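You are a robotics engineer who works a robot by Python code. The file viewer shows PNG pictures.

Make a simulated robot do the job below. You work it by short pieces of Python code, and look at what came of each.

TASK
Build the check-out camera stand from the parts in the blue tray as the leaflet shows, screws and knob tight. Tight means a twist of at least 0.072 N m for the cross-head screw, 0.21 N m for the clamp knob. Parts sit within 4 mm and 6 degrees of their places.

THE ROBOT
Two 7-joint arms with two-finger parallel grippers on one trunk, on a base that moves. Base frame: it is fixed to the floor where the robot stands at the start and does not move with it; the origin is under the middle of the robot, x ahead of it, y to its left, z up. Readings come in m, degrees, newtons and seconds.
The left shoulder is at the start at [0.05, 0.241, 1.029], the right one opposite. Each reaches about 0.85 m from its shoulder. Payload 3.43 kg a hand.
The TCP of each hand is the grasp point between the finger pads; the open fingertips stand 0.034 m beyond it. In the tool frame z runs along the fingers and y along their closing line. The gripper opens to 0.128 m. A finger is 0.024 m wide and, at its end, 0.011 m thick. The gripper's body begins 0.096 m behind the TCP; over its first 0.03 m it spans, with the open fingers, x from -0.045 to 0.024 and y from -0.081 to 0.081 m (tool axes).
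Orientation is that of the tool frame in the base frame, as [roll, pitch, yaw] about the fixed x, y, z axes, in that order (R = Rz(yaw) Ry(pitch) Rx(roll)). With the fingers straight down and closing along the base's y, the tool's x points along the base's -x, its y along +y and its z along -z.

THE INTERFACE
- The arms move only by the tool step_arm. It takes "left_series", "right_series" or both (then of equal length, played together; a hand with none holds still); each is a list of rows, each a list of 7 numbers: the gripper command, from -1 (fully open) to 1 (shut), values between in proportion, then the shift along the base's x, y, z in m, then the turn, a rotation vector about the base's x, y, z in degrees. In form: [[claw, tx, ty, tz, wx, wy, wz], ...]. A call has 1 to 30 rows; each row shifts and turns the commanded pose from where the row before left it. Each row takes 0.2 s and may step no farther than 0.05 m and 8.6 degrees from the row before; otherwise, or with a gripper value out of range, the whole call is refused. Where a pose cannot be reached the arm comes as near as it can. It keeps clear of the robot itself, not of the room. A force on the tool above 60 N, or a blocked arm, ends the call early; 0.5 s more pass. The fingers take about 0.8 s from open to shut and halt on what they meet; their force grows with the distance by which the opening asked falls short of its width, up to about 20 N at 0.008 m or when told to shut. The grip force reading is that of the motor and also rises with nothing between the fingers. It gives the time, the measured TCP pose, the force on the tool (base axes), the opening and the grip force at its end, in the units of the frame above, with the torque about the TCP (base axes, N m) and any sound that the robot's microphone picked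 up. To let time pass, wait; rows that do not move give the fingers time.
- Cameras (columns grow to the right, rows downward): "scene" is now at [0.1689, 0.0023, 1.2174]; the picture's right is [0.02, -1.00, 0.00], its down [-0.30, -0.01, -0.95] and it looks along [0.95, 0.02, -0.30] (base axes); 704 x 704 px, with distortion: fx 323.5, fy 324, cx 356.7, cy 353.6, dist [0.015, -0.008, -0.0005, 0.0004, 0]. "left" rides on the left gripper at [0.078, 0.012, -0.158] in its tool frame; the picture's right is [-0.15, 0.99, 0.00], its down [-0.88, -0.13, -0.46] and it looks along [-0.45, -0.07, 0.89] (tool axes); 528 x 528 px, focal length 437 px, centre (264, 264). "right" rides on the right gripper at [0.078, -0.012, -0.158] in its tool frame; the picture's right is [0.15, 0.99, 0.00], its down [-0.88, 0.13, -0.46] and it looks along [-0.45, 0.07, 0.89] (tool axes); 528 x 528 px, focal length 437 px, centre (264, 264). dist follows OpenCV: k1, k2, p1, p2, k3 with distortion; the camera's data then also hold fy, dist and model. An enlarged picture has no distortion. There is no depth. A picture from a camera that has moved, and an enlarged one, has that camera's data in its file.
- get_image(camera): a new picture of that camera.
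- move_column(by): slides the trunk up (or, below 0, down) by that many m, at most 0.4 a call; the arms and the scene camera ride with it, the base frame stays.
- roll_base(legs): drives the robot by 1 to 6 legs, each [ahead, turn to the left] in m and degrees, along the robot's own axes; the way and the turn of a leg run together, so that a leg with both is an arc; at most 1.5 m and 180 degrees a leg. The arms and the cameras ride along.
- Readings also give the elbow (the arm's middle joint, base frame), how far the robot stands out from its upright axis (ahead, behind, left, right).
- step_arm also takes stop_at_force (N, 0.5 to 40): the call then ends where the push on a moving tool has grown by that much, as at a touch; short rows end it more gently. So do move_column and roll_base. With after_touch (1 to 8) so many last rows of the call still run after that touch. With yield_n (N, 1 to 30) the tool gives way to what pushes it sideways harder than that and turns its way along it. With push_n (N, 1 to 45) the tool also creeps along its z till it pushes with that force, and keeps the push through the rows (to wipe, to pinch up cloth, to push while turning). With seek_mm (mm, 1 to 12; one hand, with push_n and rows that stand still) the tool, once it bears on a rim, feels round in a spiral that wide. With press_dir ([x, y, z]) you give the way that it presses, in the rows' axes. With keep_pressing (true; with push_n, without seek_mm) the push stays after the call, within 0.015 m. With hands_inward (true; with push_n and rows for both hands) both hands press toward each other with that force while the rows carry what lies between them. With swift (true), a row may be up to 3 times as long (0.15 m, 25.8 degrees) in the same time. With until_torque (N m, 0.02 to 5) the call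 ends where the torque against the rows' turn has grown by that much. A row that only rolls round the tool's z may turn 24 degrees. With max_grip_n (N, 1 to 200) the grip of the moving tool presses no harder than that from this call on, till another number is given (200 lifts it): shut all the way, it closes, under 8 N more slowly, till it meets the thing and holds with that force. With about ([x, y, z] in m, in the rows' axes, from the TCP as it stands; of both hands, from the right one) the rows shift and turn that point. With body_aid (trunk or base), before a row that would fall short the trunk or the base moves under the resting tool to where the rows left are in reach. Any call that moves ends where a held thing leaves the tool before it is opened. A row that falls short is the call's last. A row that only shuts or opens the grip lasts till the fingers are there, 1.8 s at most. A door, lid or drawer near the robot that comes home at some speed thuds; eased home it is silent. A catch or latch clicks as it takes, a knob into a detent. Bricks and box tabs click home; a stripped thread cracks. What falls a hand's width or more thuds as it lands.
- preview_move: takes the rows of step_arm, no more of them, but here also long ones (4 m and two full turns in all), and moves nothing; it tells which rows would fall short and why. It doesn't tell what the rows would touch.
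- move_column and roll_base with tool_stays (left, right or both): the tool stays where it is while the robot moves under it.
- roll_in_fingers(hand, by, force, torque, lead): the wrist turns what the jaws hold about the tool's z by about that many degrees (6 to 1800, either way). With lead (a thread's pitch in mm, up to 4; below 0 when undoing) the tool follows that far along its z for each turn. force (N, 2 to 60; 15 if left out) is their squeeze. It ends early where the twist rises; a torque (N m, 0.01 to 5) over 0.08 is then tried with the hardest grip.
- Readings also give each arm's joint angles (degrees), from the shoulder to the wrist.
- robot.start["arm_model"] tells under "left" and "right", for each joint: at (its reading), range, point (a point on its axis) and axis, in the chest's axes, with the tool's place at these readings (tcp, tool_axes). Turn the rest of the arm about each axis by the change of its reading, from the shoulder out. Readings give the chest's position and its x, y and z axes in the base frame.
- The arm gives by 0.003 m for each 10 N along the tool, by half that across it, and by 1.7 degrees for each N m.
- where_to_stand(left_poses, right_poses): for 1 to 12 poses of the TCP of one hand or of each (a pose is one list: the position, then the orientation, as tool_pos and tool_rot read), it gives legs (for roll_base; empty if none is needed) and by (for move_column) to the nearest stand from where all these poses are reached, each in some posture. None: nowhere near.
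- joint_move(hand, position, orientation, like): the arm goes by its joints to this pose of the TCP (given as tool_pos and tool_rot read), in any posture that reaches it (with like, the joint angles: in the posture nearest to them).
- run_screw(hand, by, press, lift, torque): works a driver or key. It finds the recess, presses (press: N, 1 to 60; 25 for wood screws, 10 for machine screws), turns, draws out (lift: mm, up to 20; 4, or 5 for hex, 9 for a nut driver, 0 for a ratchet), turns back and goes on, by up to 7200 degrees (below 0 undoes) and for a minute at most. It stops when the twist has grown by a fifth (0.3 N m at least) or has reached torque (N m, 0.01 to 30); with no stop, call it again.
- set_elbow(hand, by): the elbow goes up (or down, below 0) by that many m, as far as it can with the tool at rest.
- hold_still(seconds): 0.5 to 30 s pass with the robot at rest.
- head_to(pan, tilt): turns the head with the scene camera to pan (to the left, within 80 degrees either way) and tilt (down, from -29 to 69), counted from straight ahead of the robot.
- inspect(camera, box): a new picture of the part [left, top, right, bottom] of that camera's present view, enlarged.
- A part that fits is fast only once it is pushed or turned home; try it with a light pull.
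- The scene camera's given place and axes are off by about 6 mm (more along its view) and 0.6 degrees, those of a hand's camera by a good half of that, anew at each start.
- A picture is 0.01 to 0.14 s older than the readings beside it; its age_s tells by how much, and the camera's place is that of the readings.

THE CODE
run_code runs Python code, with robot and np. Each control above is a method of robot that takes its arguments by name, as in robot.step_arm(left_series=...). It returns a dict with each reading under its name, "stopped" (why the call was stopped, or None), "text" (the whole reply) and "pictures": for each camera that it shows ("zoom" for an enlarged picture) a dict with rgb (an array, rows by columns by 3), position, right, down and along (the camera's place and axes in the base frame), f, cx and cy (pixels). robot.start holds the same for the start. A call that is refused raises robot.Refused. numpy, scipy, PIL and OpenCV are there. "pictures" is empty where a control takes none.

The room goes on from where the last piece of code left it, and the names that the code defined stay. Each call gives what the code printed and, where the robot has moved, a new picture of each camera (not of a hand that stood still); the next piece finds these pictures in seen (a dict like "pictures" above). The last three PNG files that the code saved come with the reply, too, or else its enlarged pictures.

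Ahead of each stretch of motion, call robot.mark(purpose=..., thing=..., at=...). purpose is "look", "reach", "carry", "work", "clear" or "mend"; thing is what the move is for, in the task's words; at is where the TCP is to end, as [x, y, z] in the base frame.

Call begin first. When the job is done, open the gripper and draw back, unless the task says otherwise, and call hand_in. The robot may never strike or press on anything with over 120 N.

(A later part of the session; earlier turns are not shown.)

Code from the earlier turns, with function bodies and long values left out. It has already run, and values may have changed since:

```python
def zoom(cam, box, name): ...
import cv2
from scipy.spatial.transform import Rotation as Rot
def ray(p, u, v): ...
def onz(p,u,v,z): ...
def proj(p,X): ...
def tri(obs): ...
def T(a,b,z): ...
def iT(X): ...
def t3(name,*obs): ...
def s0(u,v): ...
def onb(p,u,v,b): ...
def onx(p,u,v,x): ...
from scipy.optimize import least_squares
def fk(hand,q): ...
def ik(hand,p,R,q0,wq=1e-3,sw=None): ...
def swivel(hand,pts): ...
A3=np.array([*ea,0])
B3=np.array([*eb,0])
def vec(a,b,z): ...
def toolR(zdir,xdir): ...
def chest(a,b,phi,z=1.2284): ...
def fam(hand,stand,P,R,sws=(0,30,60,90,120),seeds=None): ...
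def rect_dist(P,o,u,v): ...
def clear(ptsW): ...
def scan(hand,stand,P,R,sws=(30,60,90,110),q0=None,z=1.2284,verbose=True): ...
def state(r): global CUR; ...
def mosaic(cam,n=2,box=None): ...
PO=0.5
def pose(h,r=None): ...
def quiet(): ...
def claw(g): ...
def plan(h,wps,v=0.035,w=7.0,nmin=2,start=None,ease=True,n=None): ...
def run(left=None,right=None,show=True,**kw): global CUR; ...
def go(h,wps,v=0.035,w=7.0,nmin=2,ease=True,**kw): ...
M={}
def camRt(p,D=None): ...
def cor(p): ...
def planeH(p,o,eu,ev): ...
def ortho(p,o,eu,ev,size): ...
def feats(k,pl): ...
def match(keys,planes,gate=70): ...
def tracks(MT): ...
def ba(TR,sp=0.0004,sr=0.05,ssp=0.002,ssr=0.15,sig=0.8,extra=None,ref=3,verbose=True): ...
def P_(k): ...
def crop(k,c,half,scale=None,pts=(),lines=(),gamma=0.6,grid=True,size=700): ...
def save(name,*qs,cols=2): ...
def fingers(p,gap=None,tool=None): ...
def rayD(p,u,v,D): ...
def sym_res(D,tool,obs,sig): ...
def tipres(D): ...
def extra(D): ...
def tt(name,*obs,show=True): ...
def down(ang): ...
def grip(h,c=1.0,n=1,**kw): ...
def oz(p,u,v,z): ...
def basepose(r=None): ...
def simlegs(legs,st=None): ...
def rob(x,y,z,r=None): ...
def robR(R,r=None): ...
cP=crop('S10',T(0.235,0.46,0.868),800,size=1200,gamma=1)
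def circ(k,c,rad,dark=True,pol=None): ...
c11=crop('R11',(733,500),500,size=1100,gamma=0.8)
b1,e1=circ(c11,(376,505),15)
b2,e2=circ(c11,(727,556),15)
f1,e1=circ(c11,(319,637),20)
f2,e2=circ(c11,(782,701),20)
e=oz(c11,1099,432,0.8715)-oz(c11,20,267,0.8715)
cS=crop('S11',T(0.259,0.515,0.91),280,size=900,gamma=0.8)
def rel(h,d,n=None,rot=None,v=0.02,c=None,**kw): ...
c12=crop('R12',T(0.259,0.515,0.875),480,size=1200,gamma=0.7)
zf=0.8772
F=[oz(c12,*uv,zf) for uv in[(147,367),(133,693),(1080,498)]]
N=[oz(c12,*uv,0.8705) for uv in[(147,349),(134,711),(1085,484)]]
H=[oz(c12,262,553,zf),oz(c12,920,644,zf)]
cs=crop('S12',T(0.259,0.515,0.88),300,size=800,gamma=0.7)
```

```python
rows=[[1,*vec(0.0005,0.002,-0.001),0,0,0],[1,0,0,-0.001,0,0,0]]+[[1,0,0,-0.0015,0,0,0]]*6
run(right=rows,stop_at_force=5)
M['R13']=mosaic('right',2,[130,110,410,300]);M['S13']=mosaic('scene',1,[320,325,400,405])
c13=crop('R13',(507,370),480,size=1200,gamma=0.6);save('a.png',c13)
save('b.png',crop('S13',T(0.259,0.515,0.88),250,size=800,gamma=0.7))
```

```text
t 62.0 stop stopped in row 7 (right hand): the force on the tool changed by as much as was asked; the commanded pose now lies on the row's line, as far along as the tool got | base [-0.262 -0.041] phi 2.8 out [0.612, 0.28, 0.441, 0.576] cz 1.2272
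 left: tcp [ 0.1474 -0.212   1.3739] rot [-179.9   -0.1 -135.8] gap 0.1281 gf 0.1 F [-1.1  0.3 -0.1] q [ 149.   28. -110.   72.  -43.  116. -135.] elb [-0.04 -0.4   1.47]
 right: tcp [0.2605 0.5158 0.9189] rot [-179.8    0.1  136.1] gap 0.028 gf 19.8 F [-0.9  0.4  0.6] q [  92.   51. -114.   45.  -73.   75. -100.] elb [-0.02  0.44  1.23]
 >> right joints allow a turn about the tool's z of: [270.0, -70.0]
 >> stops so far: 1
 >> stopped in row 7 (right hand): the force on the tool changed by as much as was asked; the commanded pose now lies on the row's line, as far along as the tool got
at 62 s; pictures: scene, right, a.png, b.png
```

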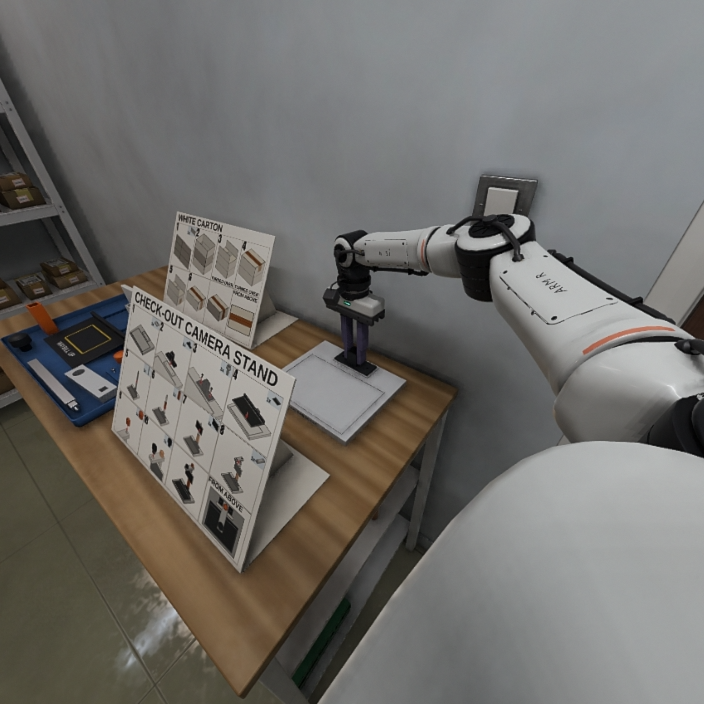

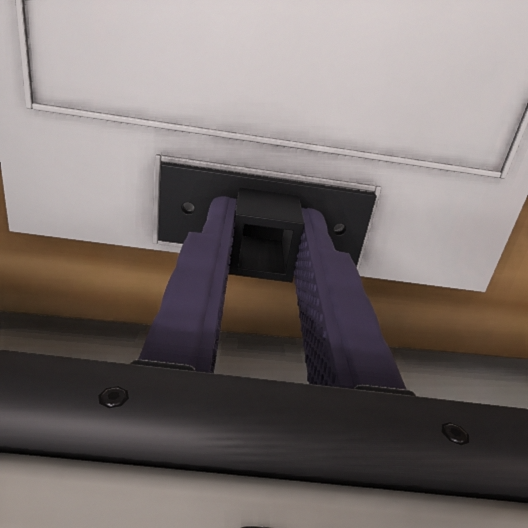

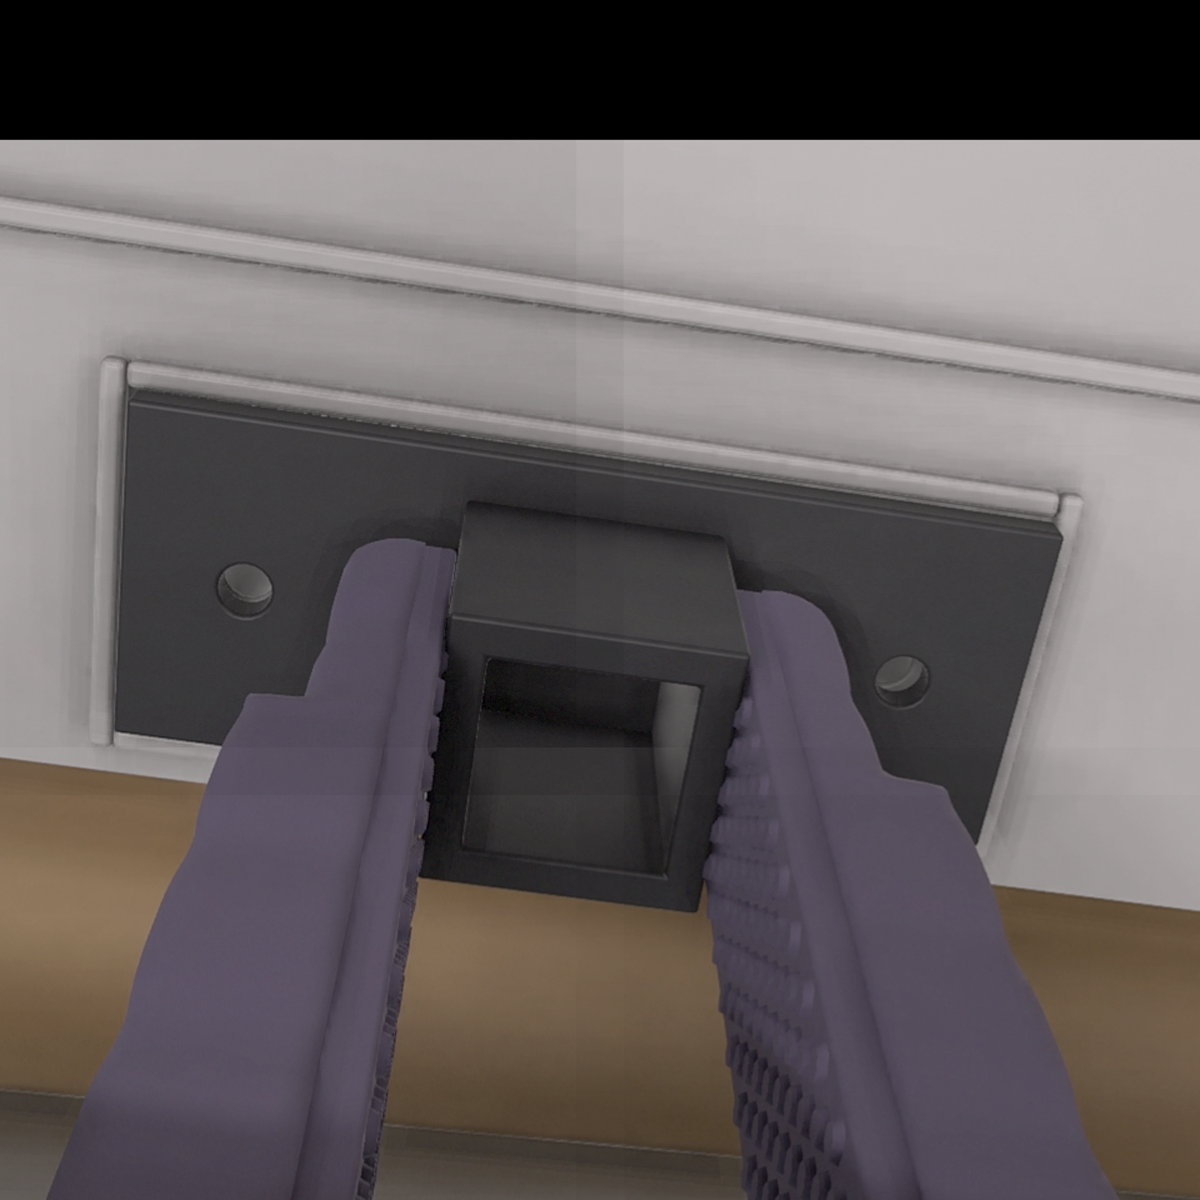

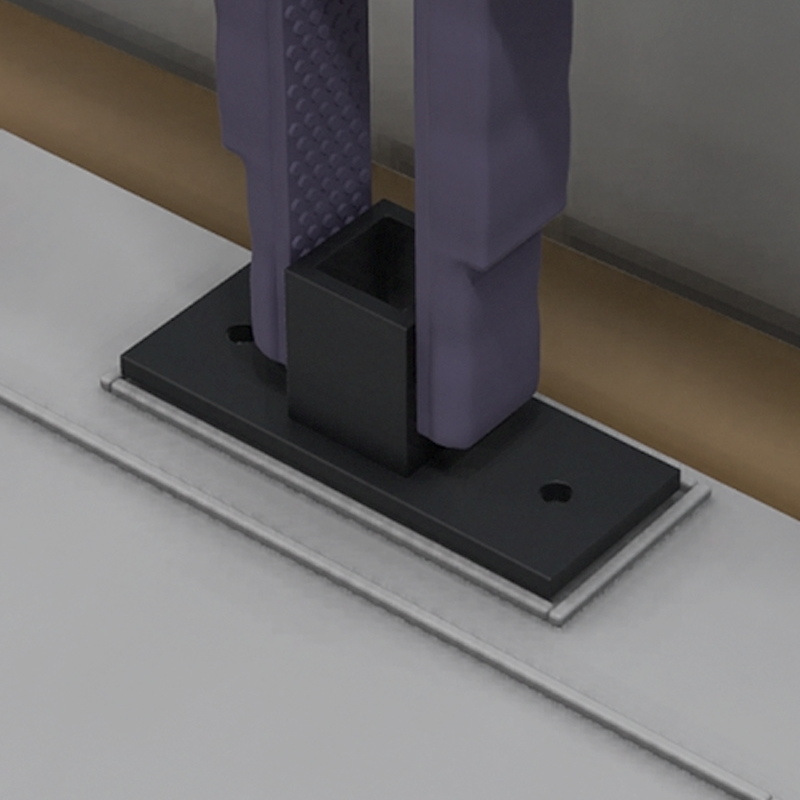

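```python
run(right=[[1,0,0,0,0,0,0]]*4,push_n=4,keep_pressing=True)
M['R14']=mosaic('right',2,[130,110,410,300]);M['S14']=mosaic('scene',1,[320,325,400,405])
h1=mosaic('right',1,[160,178,220,238]);h2=mosaic('right',1,[310,198,370,258])
save('a.png',crop(h1,(264,264),264,size=600,gamma=0.5),crop(h2,(264,264),264,size=600,gamma=0.5))
save('b.png',crop('S14',T(0.259,0.515,0.88),250,size=800,gamma=0.7))
```

```text
t 62.9 stop None | base [-0.262 -0.041] phi 2.8 out [0.612, 0.28, 0.442, 0.576] cz 1.2273
 left: tcp [ 0.1471 -0.212   1.3739] rot [-179.9   -0.1 -135.8] gap 0.1281 gf 0.0 F [-0.2  0.8 -0.6] q [ 149.   28. -110.   72.  -43.  116. -135.] elb [-0.04 -0.4   1.47]
 right: tcp [0.2605 0.5158 0.9188] rot [-179.9    0.1  136.1] gap 0.028 gf 19.8 F [0.2 0.4 3.9] q [  92.   51. -114.   45.  -73.   75. -100.] elb [-0.02  0.44  1.23]
 >> left_mean force: [0.05, 0.32, 0.14]
 >> right_mean force: [-0.25, -0.72, 3.1]
 >> right_still pressing with: 4
 >> right joints allow a turn about the tool's z of: [270.0, -70.0]
 >> stops so far: 1
at 63 s; pictures: scene, a.png, b.png
```

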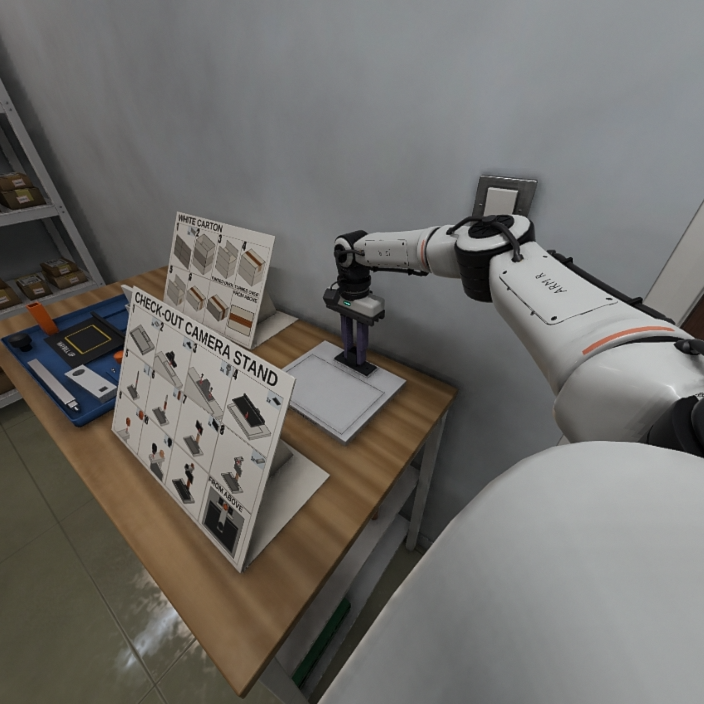

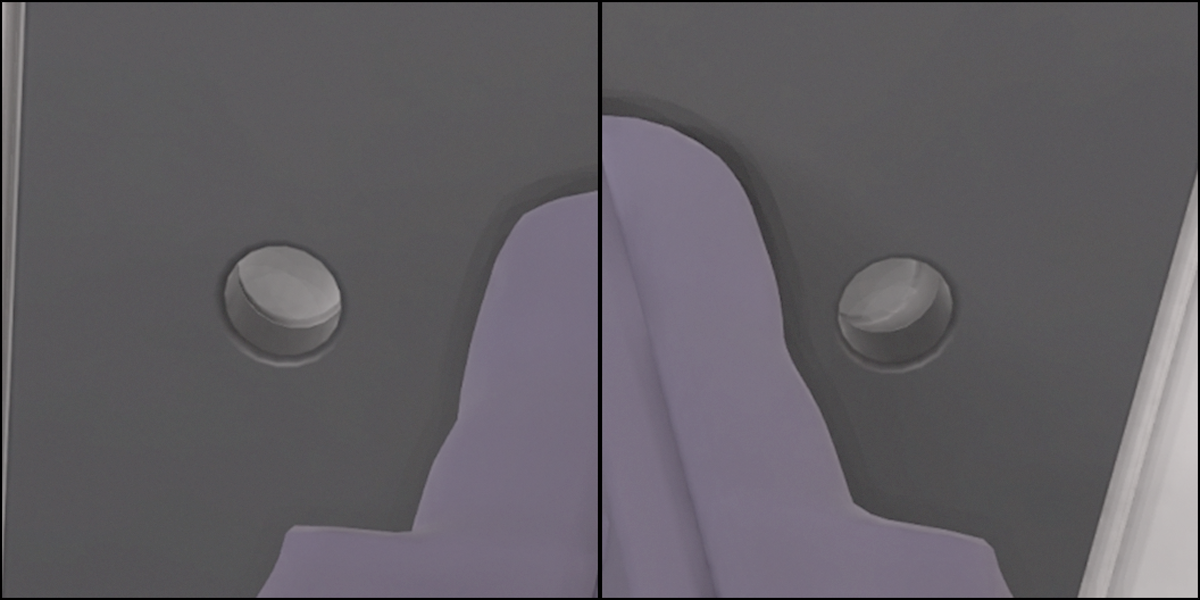

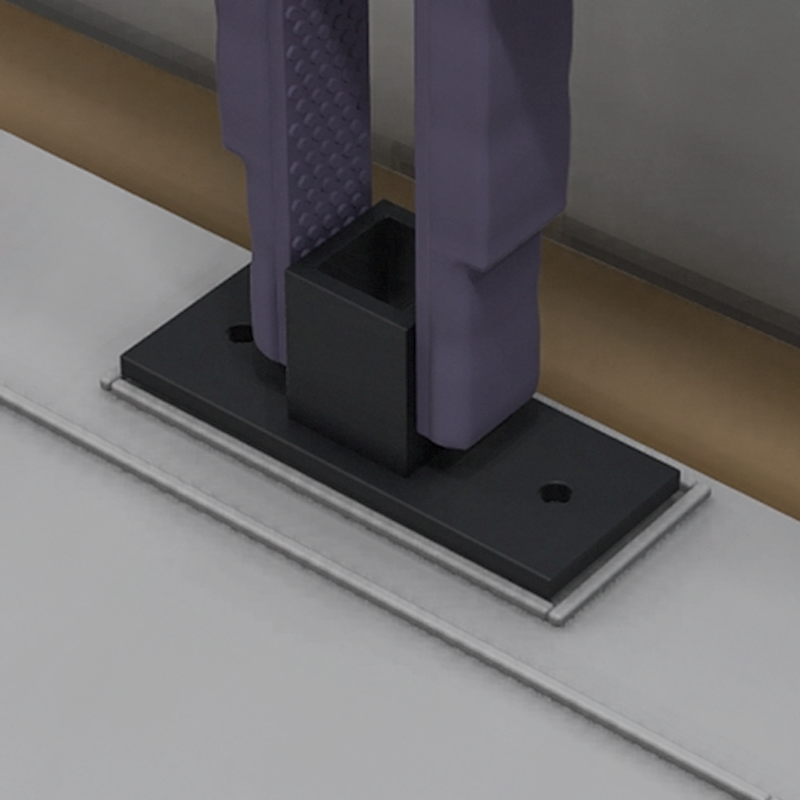

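```python
tq=np.array(CUR['right_wrist_torque']);print('torque a,b,z',tq@A3,tq@B3,tq[2], 'force',CUR['right_wrist_force'])
c14=crop('R14',(507,370),480,size=1200,gamma=0.6)
zf=0.8745
F=[oz(c14,*uv,zf) for uv in[(129,404),(115,731),(1063,536)]]
print([iT(x) for x in F],np.linalg.norm(F[0]-F[2]))
for z in(0.869,0.870):
  print(z)
  for nm,uv in dict(nearout=(99,480),nearin=(122,480),farout=(1082,510),farin=(1058,505),frontout=(600,428),frontin=(598,451),backout=(160,751),backout2=(115,747)).items(): print('  ',nm,iT(oz(c14,*uv,z)))
za=mosaic('right',1,[145,145,205,205]);zb=mosaic('right',1,[335,170,395,230]);zc=mosaic('right',1,[145,205,205,265]);zd=mosaic('right',1,[335,225,395,285])
save('a.png',*[crop(z,(264,264),264,size=528,gamma=0.7) for z in(za,zb,zc,zd)])
```

```text
torque a,b,z 0.05455986880499988 0.058508296129533635 0.0 force [0.4, -0.1, 3.9]
[array([0.2083, 0.4976, 0.8745]), array([0.2078, 0.5365, 0.8745]), array([0.3114, 0.4984, 0.8745])] 0.10312477294106459
0.869
   nearout [0.2042 0.5083 0.869 ]
   nearin [0.2067 0.508  0.869 ]
   farout [0.3145 0.4968 0.869 ]
   farin [0.3117 0.4966 0.869 ]
   frontout [0.259  0.4948 0.869 ]
   frontin [0.2592 0.4974 0.869 ]
   backout [0.2122 0.5411 0.869 ]
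   backout2 [0.2068 0.5413 0.869 ]
0.87
   nearout [0.2044 0.508  0.87  ]
   nearin [0.2069 0.5076 0.87  ]
   farout [0.3142 0.4965 0.87  ]
   farin [0.3113 0.4963 0.87  ]
   frontout [0.259  0.4946 0.87  ]
   frontin [0.2591 0.4972 0.87  ]
   backout [0.2124 0.5406 0.87  ]
   backout2 [0.207  0.5408 0.87  ]
at 63 s; pictures: a.png
```

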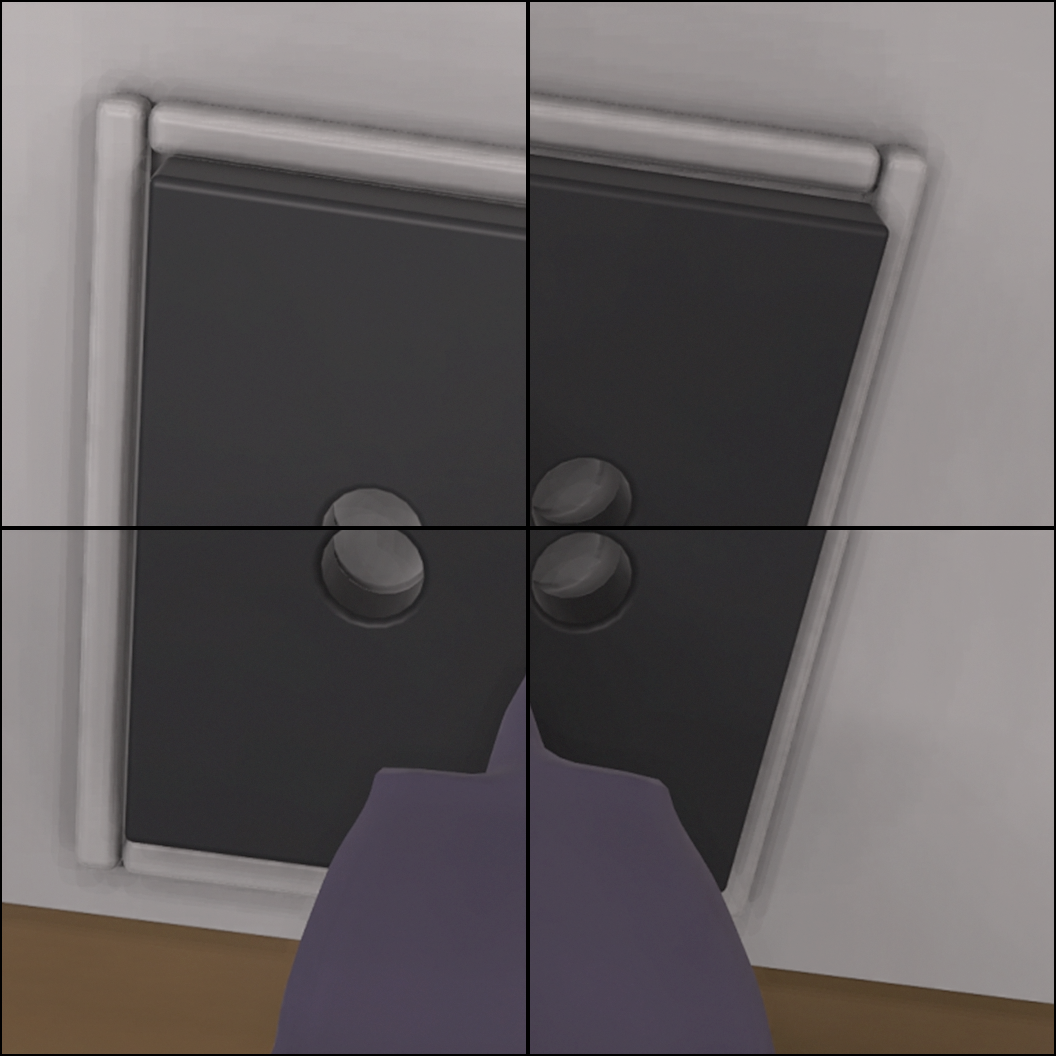

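```python
robot.mark(purpose="work", thing="post socket", at=[*T(0.2595,0.5165,0.916)])
run(right=[[1,*vec(-0.0003,0.00025,0),0,0,0]]*3+[[1,0,0,0,0,0,0]]*4,push_n=4,keep_pressing=True)
M['S15']=mosaic('scene',1,[320,325,400,405])
za=mosaic('right',1,[145,145,205,205]);zb=mosaic('right',1,[335,170,395,230]);zc=mosaic('right',1,[145,195,205,255]);zd=mosaic('right',1,[315,205,375,265])
save('a.png',*[crop(z,(264,264),264,size=528,gamma=0.6) for z in(za,zb,zc,zd)])
save('b.png',crop('S15',T(0.259,0.515,0.88),250,size=800,gamma=0.7))
```

```text
t 64.5 stop None | base [-0.262 -0.041] phi 2.8 out [0.612, 0.28, 0.442, 0.576] cz 1.2273
 left: tcp [ 0.1473 -0.2121  1.3739] rot [-179.9   -0.1 -135.8] gap 0.1281 gf 0.0 F [-0.6  0.3  0. ] q [ 149.   28. -110.   72.  -43.  116. -135.] elb [-0.04 -0.4   1.47]
 right: tcp [0.2603 0.5158 0.9188] rot [-180.    -0.1  136.2] gap 0.028 gf 19.9 F [1.2 0.4 2.3] q [  92.   51. -114.   45.  -73.   75. -100.] elb [-0.02  0.44  1.23]
 >> left_mean force: [0.0, 0.33, -0.32]
 >> right_mean force: [0.68, 0.77, 3.54]
 >> right_still pressing with: 4
 >> right joints allow a turn about the tool's z of: [270.0, -70.0]
 >> stops so far: 1
at 65 s; pictures: scene, a.png, b.png
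```

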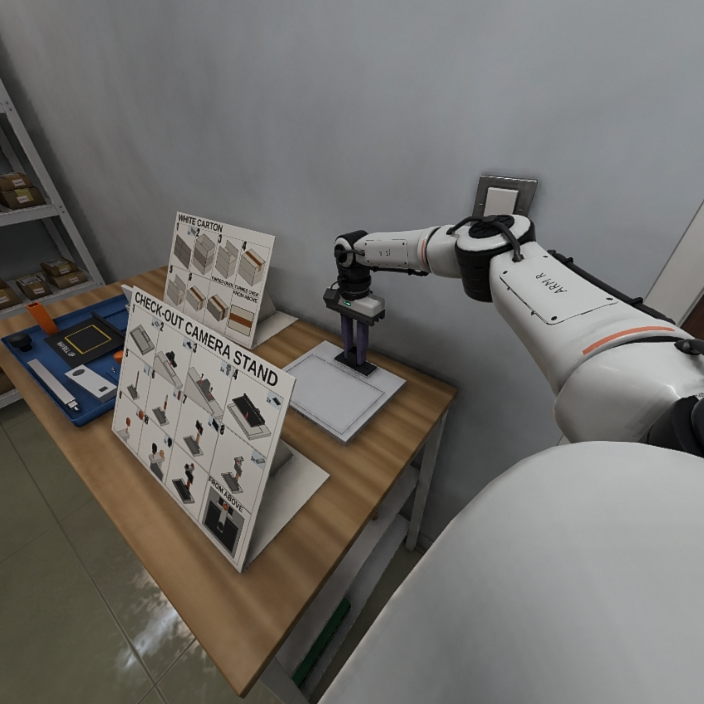

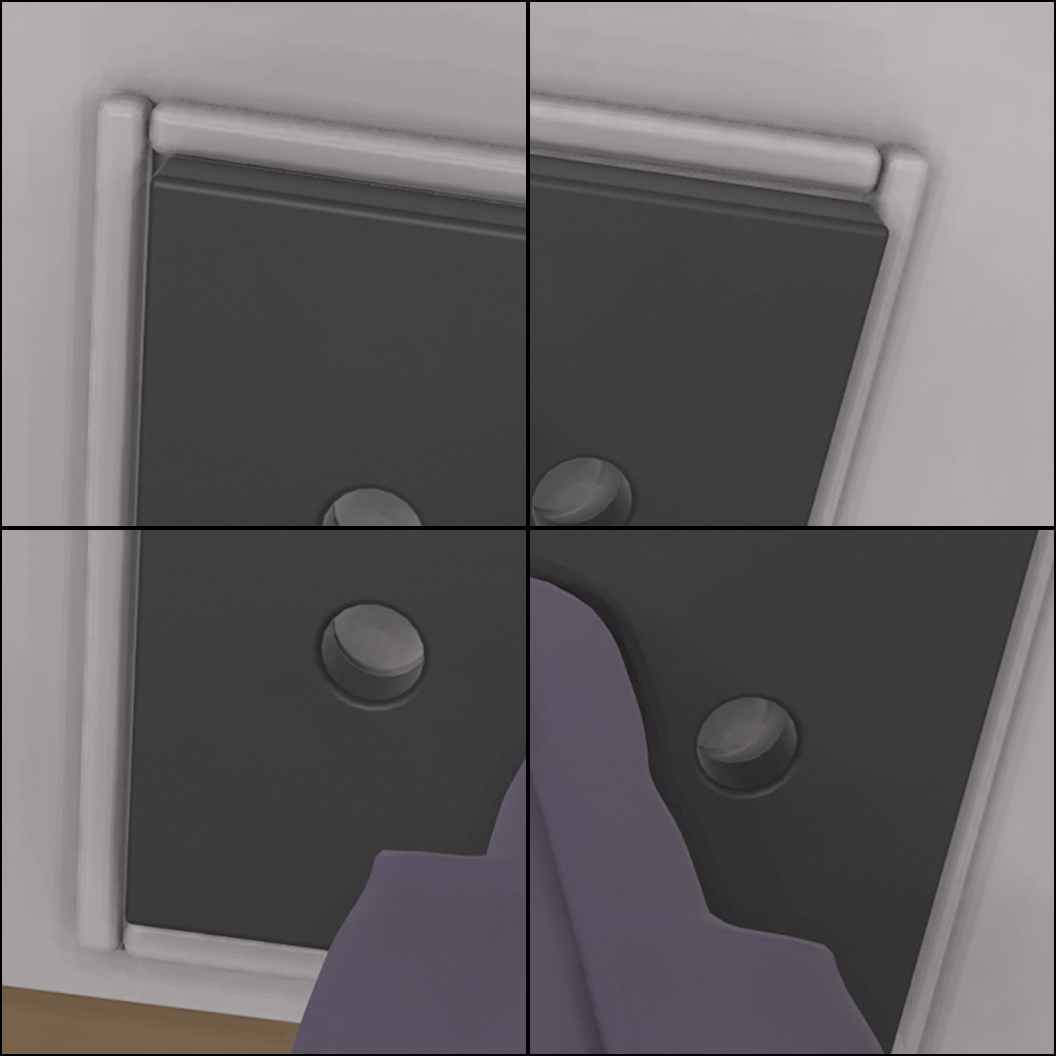

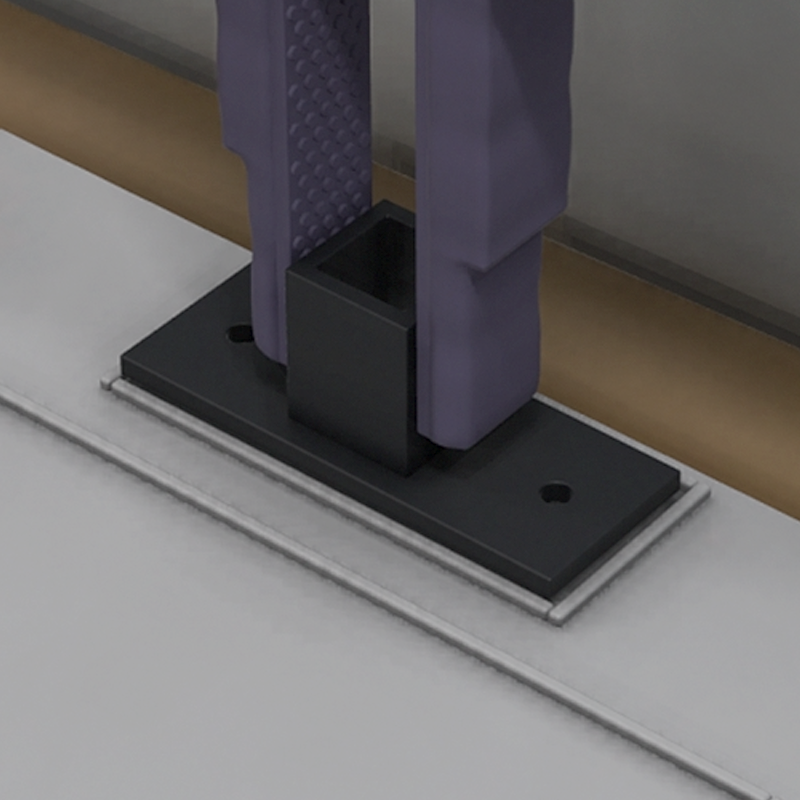

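```python
s11=crop('S11',T(0.259,0.515,0.91),280,size=900);s15=crop('S15',T(0.259,0.515,0.88),250,size=800)
print(M['S11']['position']-M['S15']['position'],M['S11']['along']-M['S15']['along'])
s15b=dict(s15,**{k:M['S11'][k] for k in('position','right','down','along')})
def height_over(p,uv,X):
    o,d=ray(P_(p),*uv); t=((X-o)[:2]@d[:2])/(d[:2]@d[:2]); Y=o+t*d; return Y[2]-X[2],(Y-X)[:2]@np.array([-d[1],d[0]])/np.linalg.norm(d[:2])
for u0,u1 in[((322,528),(240,333)),((586,662),(556,492))]:
    X=oz(s11,*u0,0.868);print(iT(X),height_over(s15b,u1,X))
X=oz(s15,553,598,0.87);print('flange thickness',height_over(s15,(553,581),X))
print('rim corner same?',iT(oz(s11,584,743,0.868)),iT(oz(s15b,557,626,0.868)))
z6=mosaic('scene',1,[352,356,382,386]);save('a.png',crop(z6,(352,352),352,size=900,gamma=0.6))
```

```text
[ 0.0005 -0.0001 -0.0001] [-0.0003  0.     -0.0003]
[0.2985 0.5168 0.868 ] (np.float64(0.007657558930589836), np.float64(0.000872115660309892))
[0.2224 0.5162 0.868 ] (np.float64(0.007580862806505939), np.float64(0.0008513640607354017))
flange thickness (np.float64(0.004061098101567628), np.float64(5.3862066806693004e-05))
rim corner same? [0.2069 0.4947 0.868 ] [0.206  0.4934 0.868 ]
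at 65 s; pictures: a.png
```

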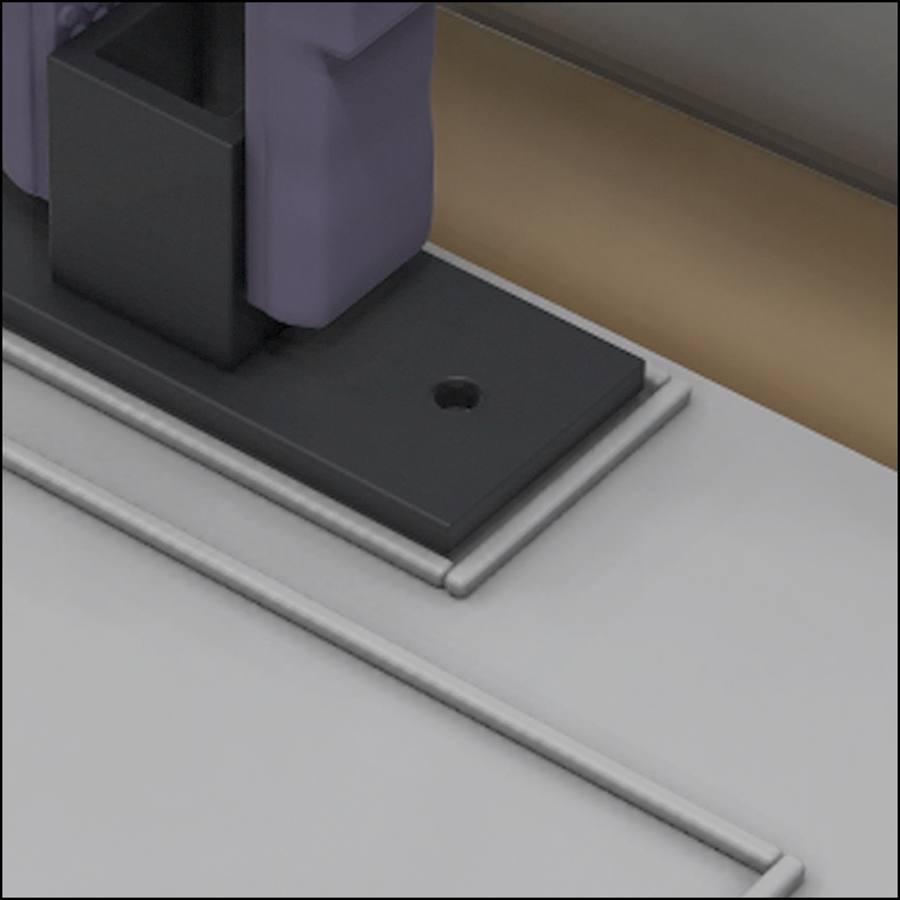

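```python
run(right=[[1,0,0,0.0012,0,0,0],[1,0,0,0.0008,0,0,0],[1,0,0,0,0,0,0]])
def corners(name='a.png'):
    global za,zb,zc,zd
    za=mosaic('right',1,[145,145,205,205]);zb=mosaic('right',1,[335,170,395,230]);zc=mosaic('right',1,[145,195,205,255]);zd=mosaic('right',1,[315,205,375,265])
    save(name,*[crop(z,(264,264),264,size=528,gamma=0.6) for z in(za,zb,zc,zd)])
corners()
```

```text
t 65.2 stop None | base [-0.262 -0.041] phi 2.8 out [0.611, 0.28, 0.441, 0.576] cz 1.2272
 left: tcp [ 0.1476 -0.2118  1.374 ] rot [-179.9   -0.1 -135.8] gap 0.1281 gf 0.1 F [ 0.4  0.  -0.5] q [ 149.   28. -110.   72.  -43.  116. -135.] elb [-0.04 -0.4   1.47]
 right: tcp [0.2587 0.5167 0.9187] rot [-179.9    0.   136.2] gap 0.028 gf 20.8 F [-0.3  0.3 -0.6] q [  92.   51. -114.   45.  -73.   75. -100.] elb [-0.02  0.44  1.23]
 >> right joints allow a turn about the tool's z of: [270.0, -70.0]
 >> stops so far: 1
at 65 s; pictures: scene, a.png
```

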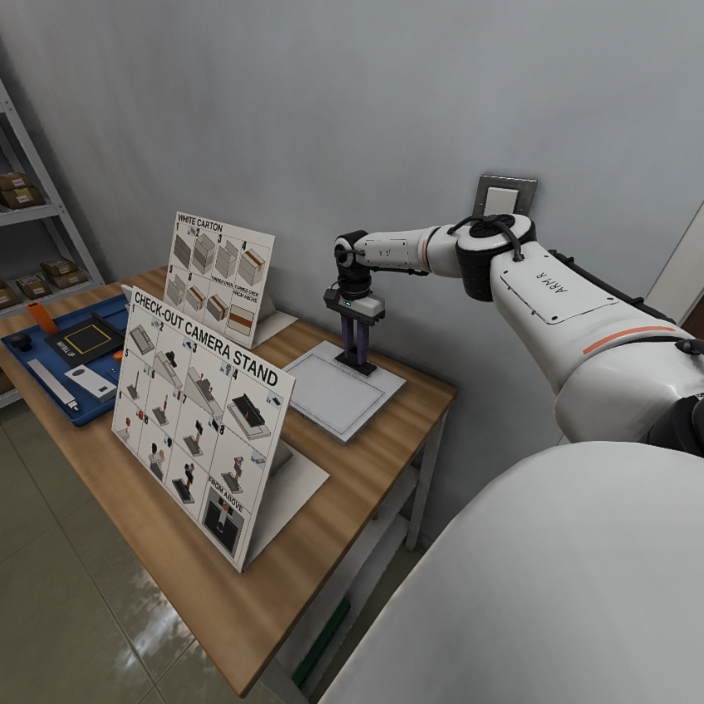

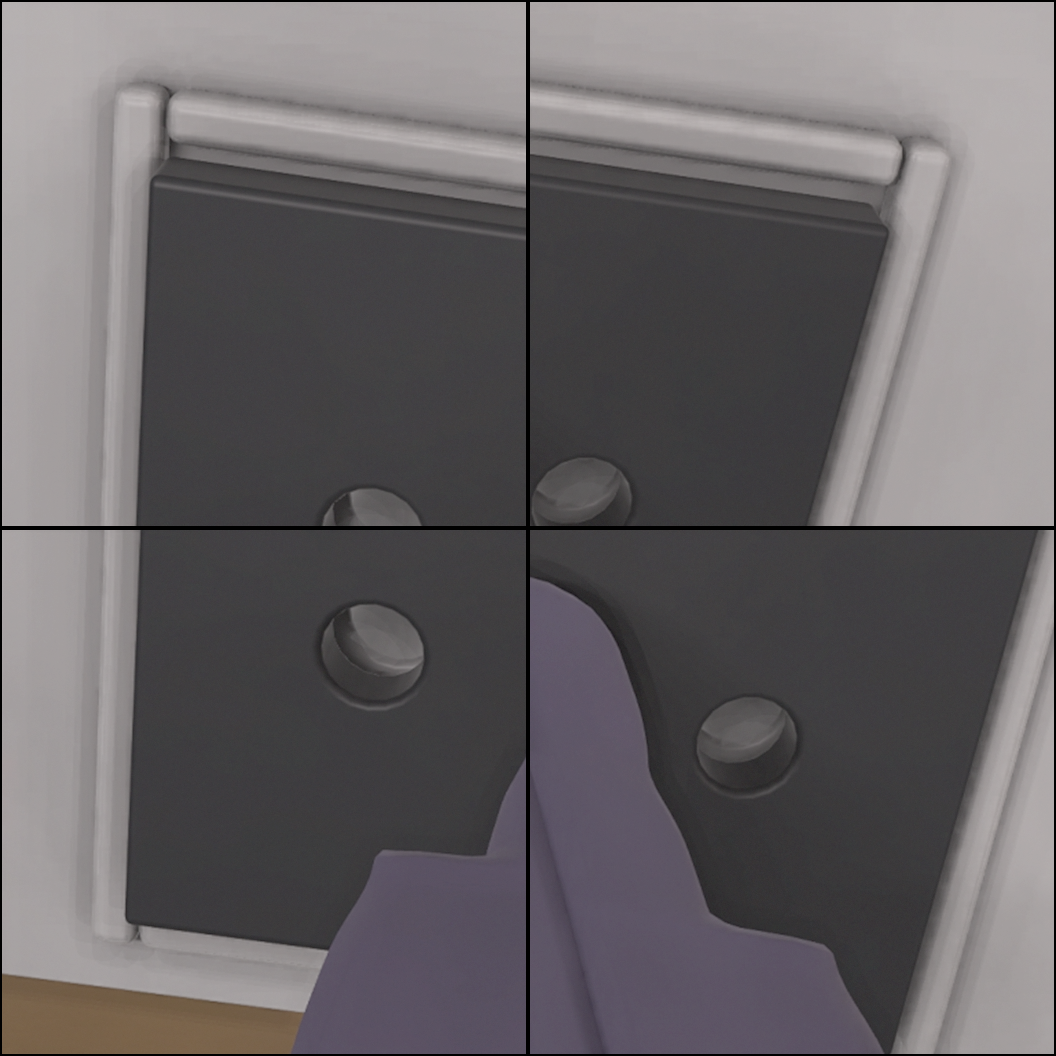

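```python
run(right=[[1,*vec(0.0002,0,-0.001),0,0,0]]+[[1,0,0,-0.001,0,0,0]]*5,stop_at_force=4)
corners()
z6=mosaic('scene',1,[352,356,382,386]);save('b.png',crop(z6,(352,352),352,size=700,gamma=0.6))
```

```text
t 67.1 stop stopped in row 6 (right hand): the force on the tool changed by as much as was asked; the commanded pose now lies on the row's line, as far along as the tool got | base [-0.262 -0.041] phi 2.8 out [0.612, 0.28, 0.441, 0.577] cz 1.2272
 left: tcp [ 0.1475 -0.2119  1.3739] rot [-179.9   -0.1 -135.8] gap 0.1281 gf 0.1 F [-0.2  1.1 -1.2] q [ 149.   28. -110.   72.  -43.  116. -135.] elb [-0.04 -0.4   1.47]
 right: tcp [0.259  0.5181 0.9166] rot [180.    0.  136.2] gap 0.028 gf 20.2 F [0.1 0.7 0.9] q [  92.   51. -114.   45.  -73.   75. -100.] elb [-0.02  0.44  1.22]
 >> right joints allow a turn about the tool's z of: [270.0, -70.0]
 >> stops so far: 1
 >> stopped in row 6 (right hand): the force on the tool changed by as much as was asked; the commanded pose now lies on the row's line, as far along as the tool got
at 67 s; pictures: scene, a.png, b.png
```

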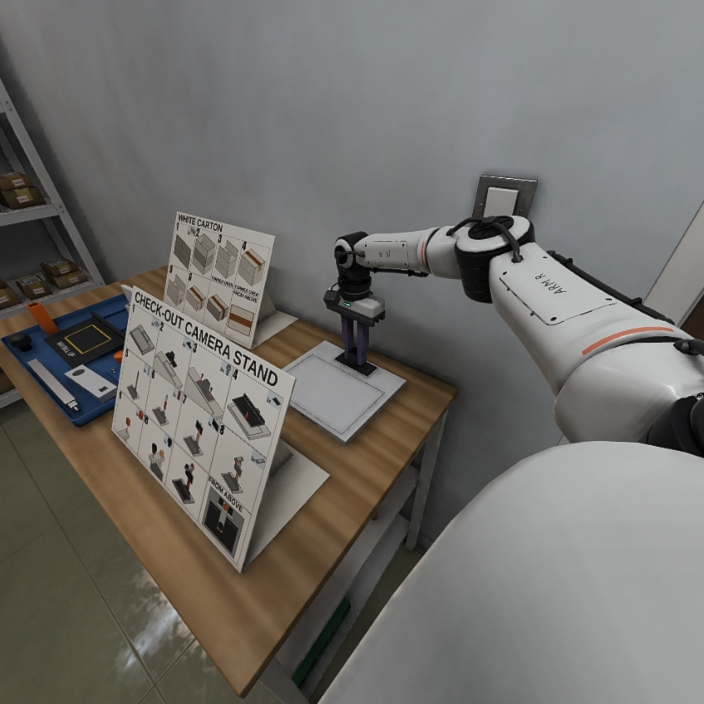

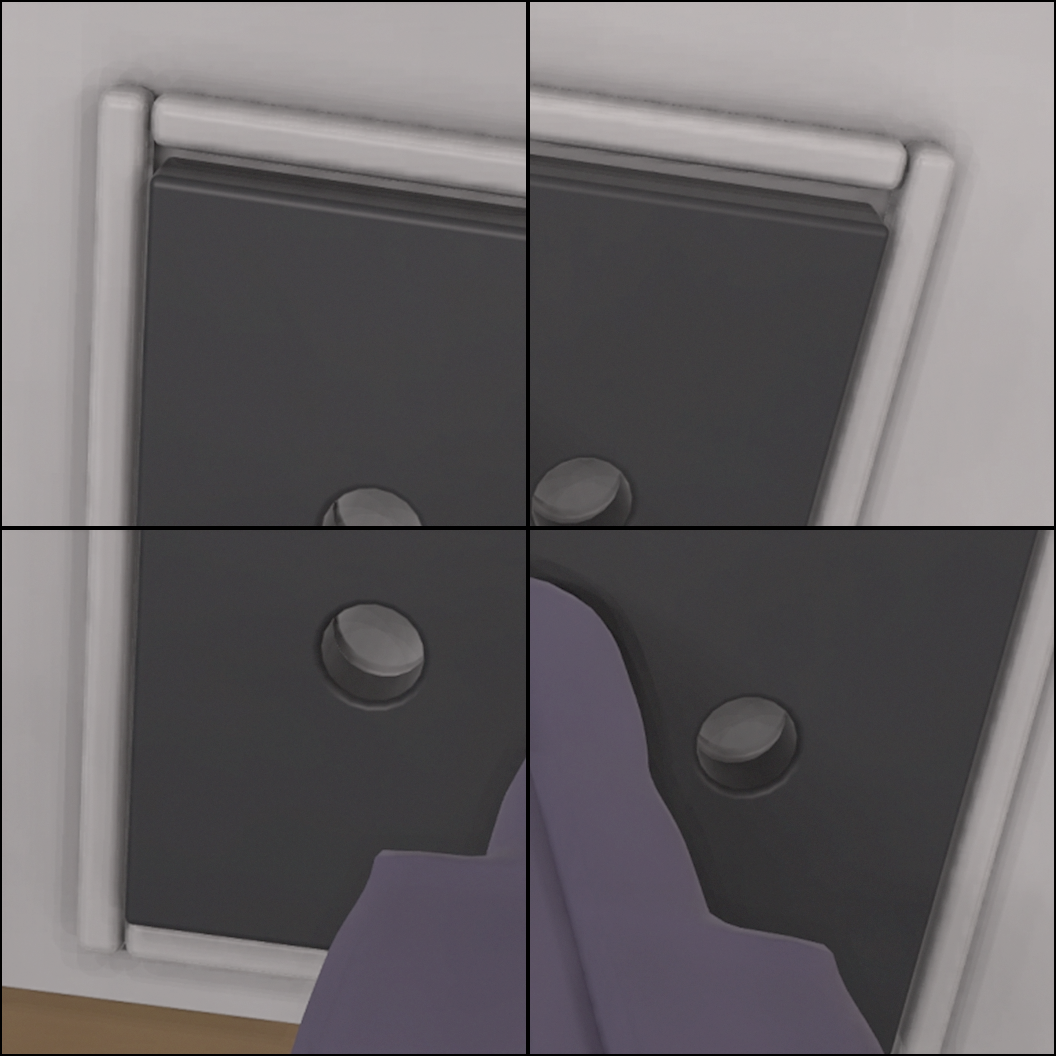

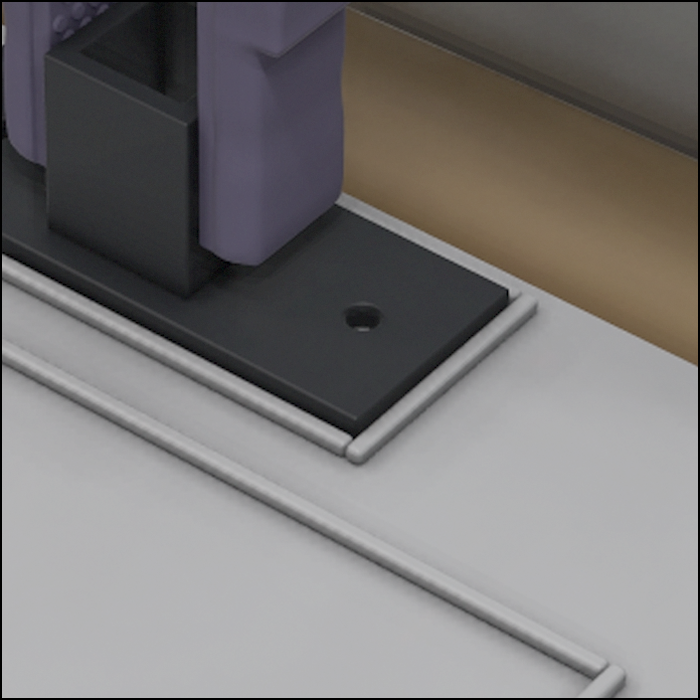

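```python
def simlegs(legs,st=None,show=True):
    a,b,ph=st or basepose(); md=9
    for d,t in legs:
        for i in range(50):
            p=np.radians(ph-t/100); a+=d/50*np.cos(p); b+=d/50*np.sin(p); ph-=t/50
            md=min(md,np.hypot(max(0,0.018-a,a-1.27),max(0,-0.005-0.019*max(a,0)-b)))
        if show: print('  ->',round(a,3),round(b,3),round(ph,1),'min dist',round(md,3))
    return a,b,ph,md
def solvelegs(mk,x0,goal):
    s=least_squares(lambda x:(np.array(simlegs(mk(x),show=False)[:3])-goal)*[1,1,0.01],x0)
    legs=[[round(float(d),4),round(float(t),2)] for d,t in mk(s.x)];print(legs);simlegs(legs);return legs
robot.mark(purpose="clear", thing="post socket", at=[*rob(0.36,-0.2,1.24)])
p,R=pose('right')
run(right=[[claw(0.04),0,0,0,0,0,0]],show=False)
go('right',[(p+[0,0,0.05],None,None)],v=0.025)
M['R16']=mosaic('right',2,[130,90,410,280]);M['S16']=mosaic('scene',1,[320,325,400,405])
save('a.png',crop('R16',T(0.259,0.515,0.875),420,size=1100,gamma=0.55))
def toA(goal): 
    ph=basepose()[2]
    return solvelegs(lambda x:[[-0.10,70+ph],[x[0],-70],[x[1],0],[0.2,-x[2]]],[0.55,0.4,90],goal)
legs=toA((0.72,-0.325,90))
```

```text
t 69.3 stop None | base [-0.262 -0.041] phi 2.8 out [0.612, 0.28, 0.441, 0.577] cz 1.2273
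 left: tcp [ 0.1476 -0.2117  1.3739] rot [-179.9   -0.1 -135.8] gap 0.1281 gf 0.0 F [-0.3  0.3  0. ] q [ 149.   28. -110.   72.  -43.  116. -135.] elb [-0.04 -0.4   1.47]
 right: tcp [0.2593 0.5169 0.9651] rot [180.    0.  136.2] gap 0.0403 gf 0.1 F [ 0.4 -0.6  0.3] q [  97.   52. -113.   47.  -75.   80.  -99.] elb [-0.03  0.45  1.24]
 >> right joints allow a turn about the tool's z of: [270.0, -70.0]
 >> stops so far: 1
[[-0.1, 72.8], [0.8592, -70.0], [0.2718, 0.0], [0.2, -90.0]]
  -> -0.34 0.01 -70.0 min dist 0.285
  -> 0.321 -0.452 -0.0 min dist 0.285
  -> 0.593 -0.452 -0.0 min dist 0.285
  -> 0.72 -0.325 90.0 min dist 0.285
at 69 s; pictures: scene, right, a.png
```

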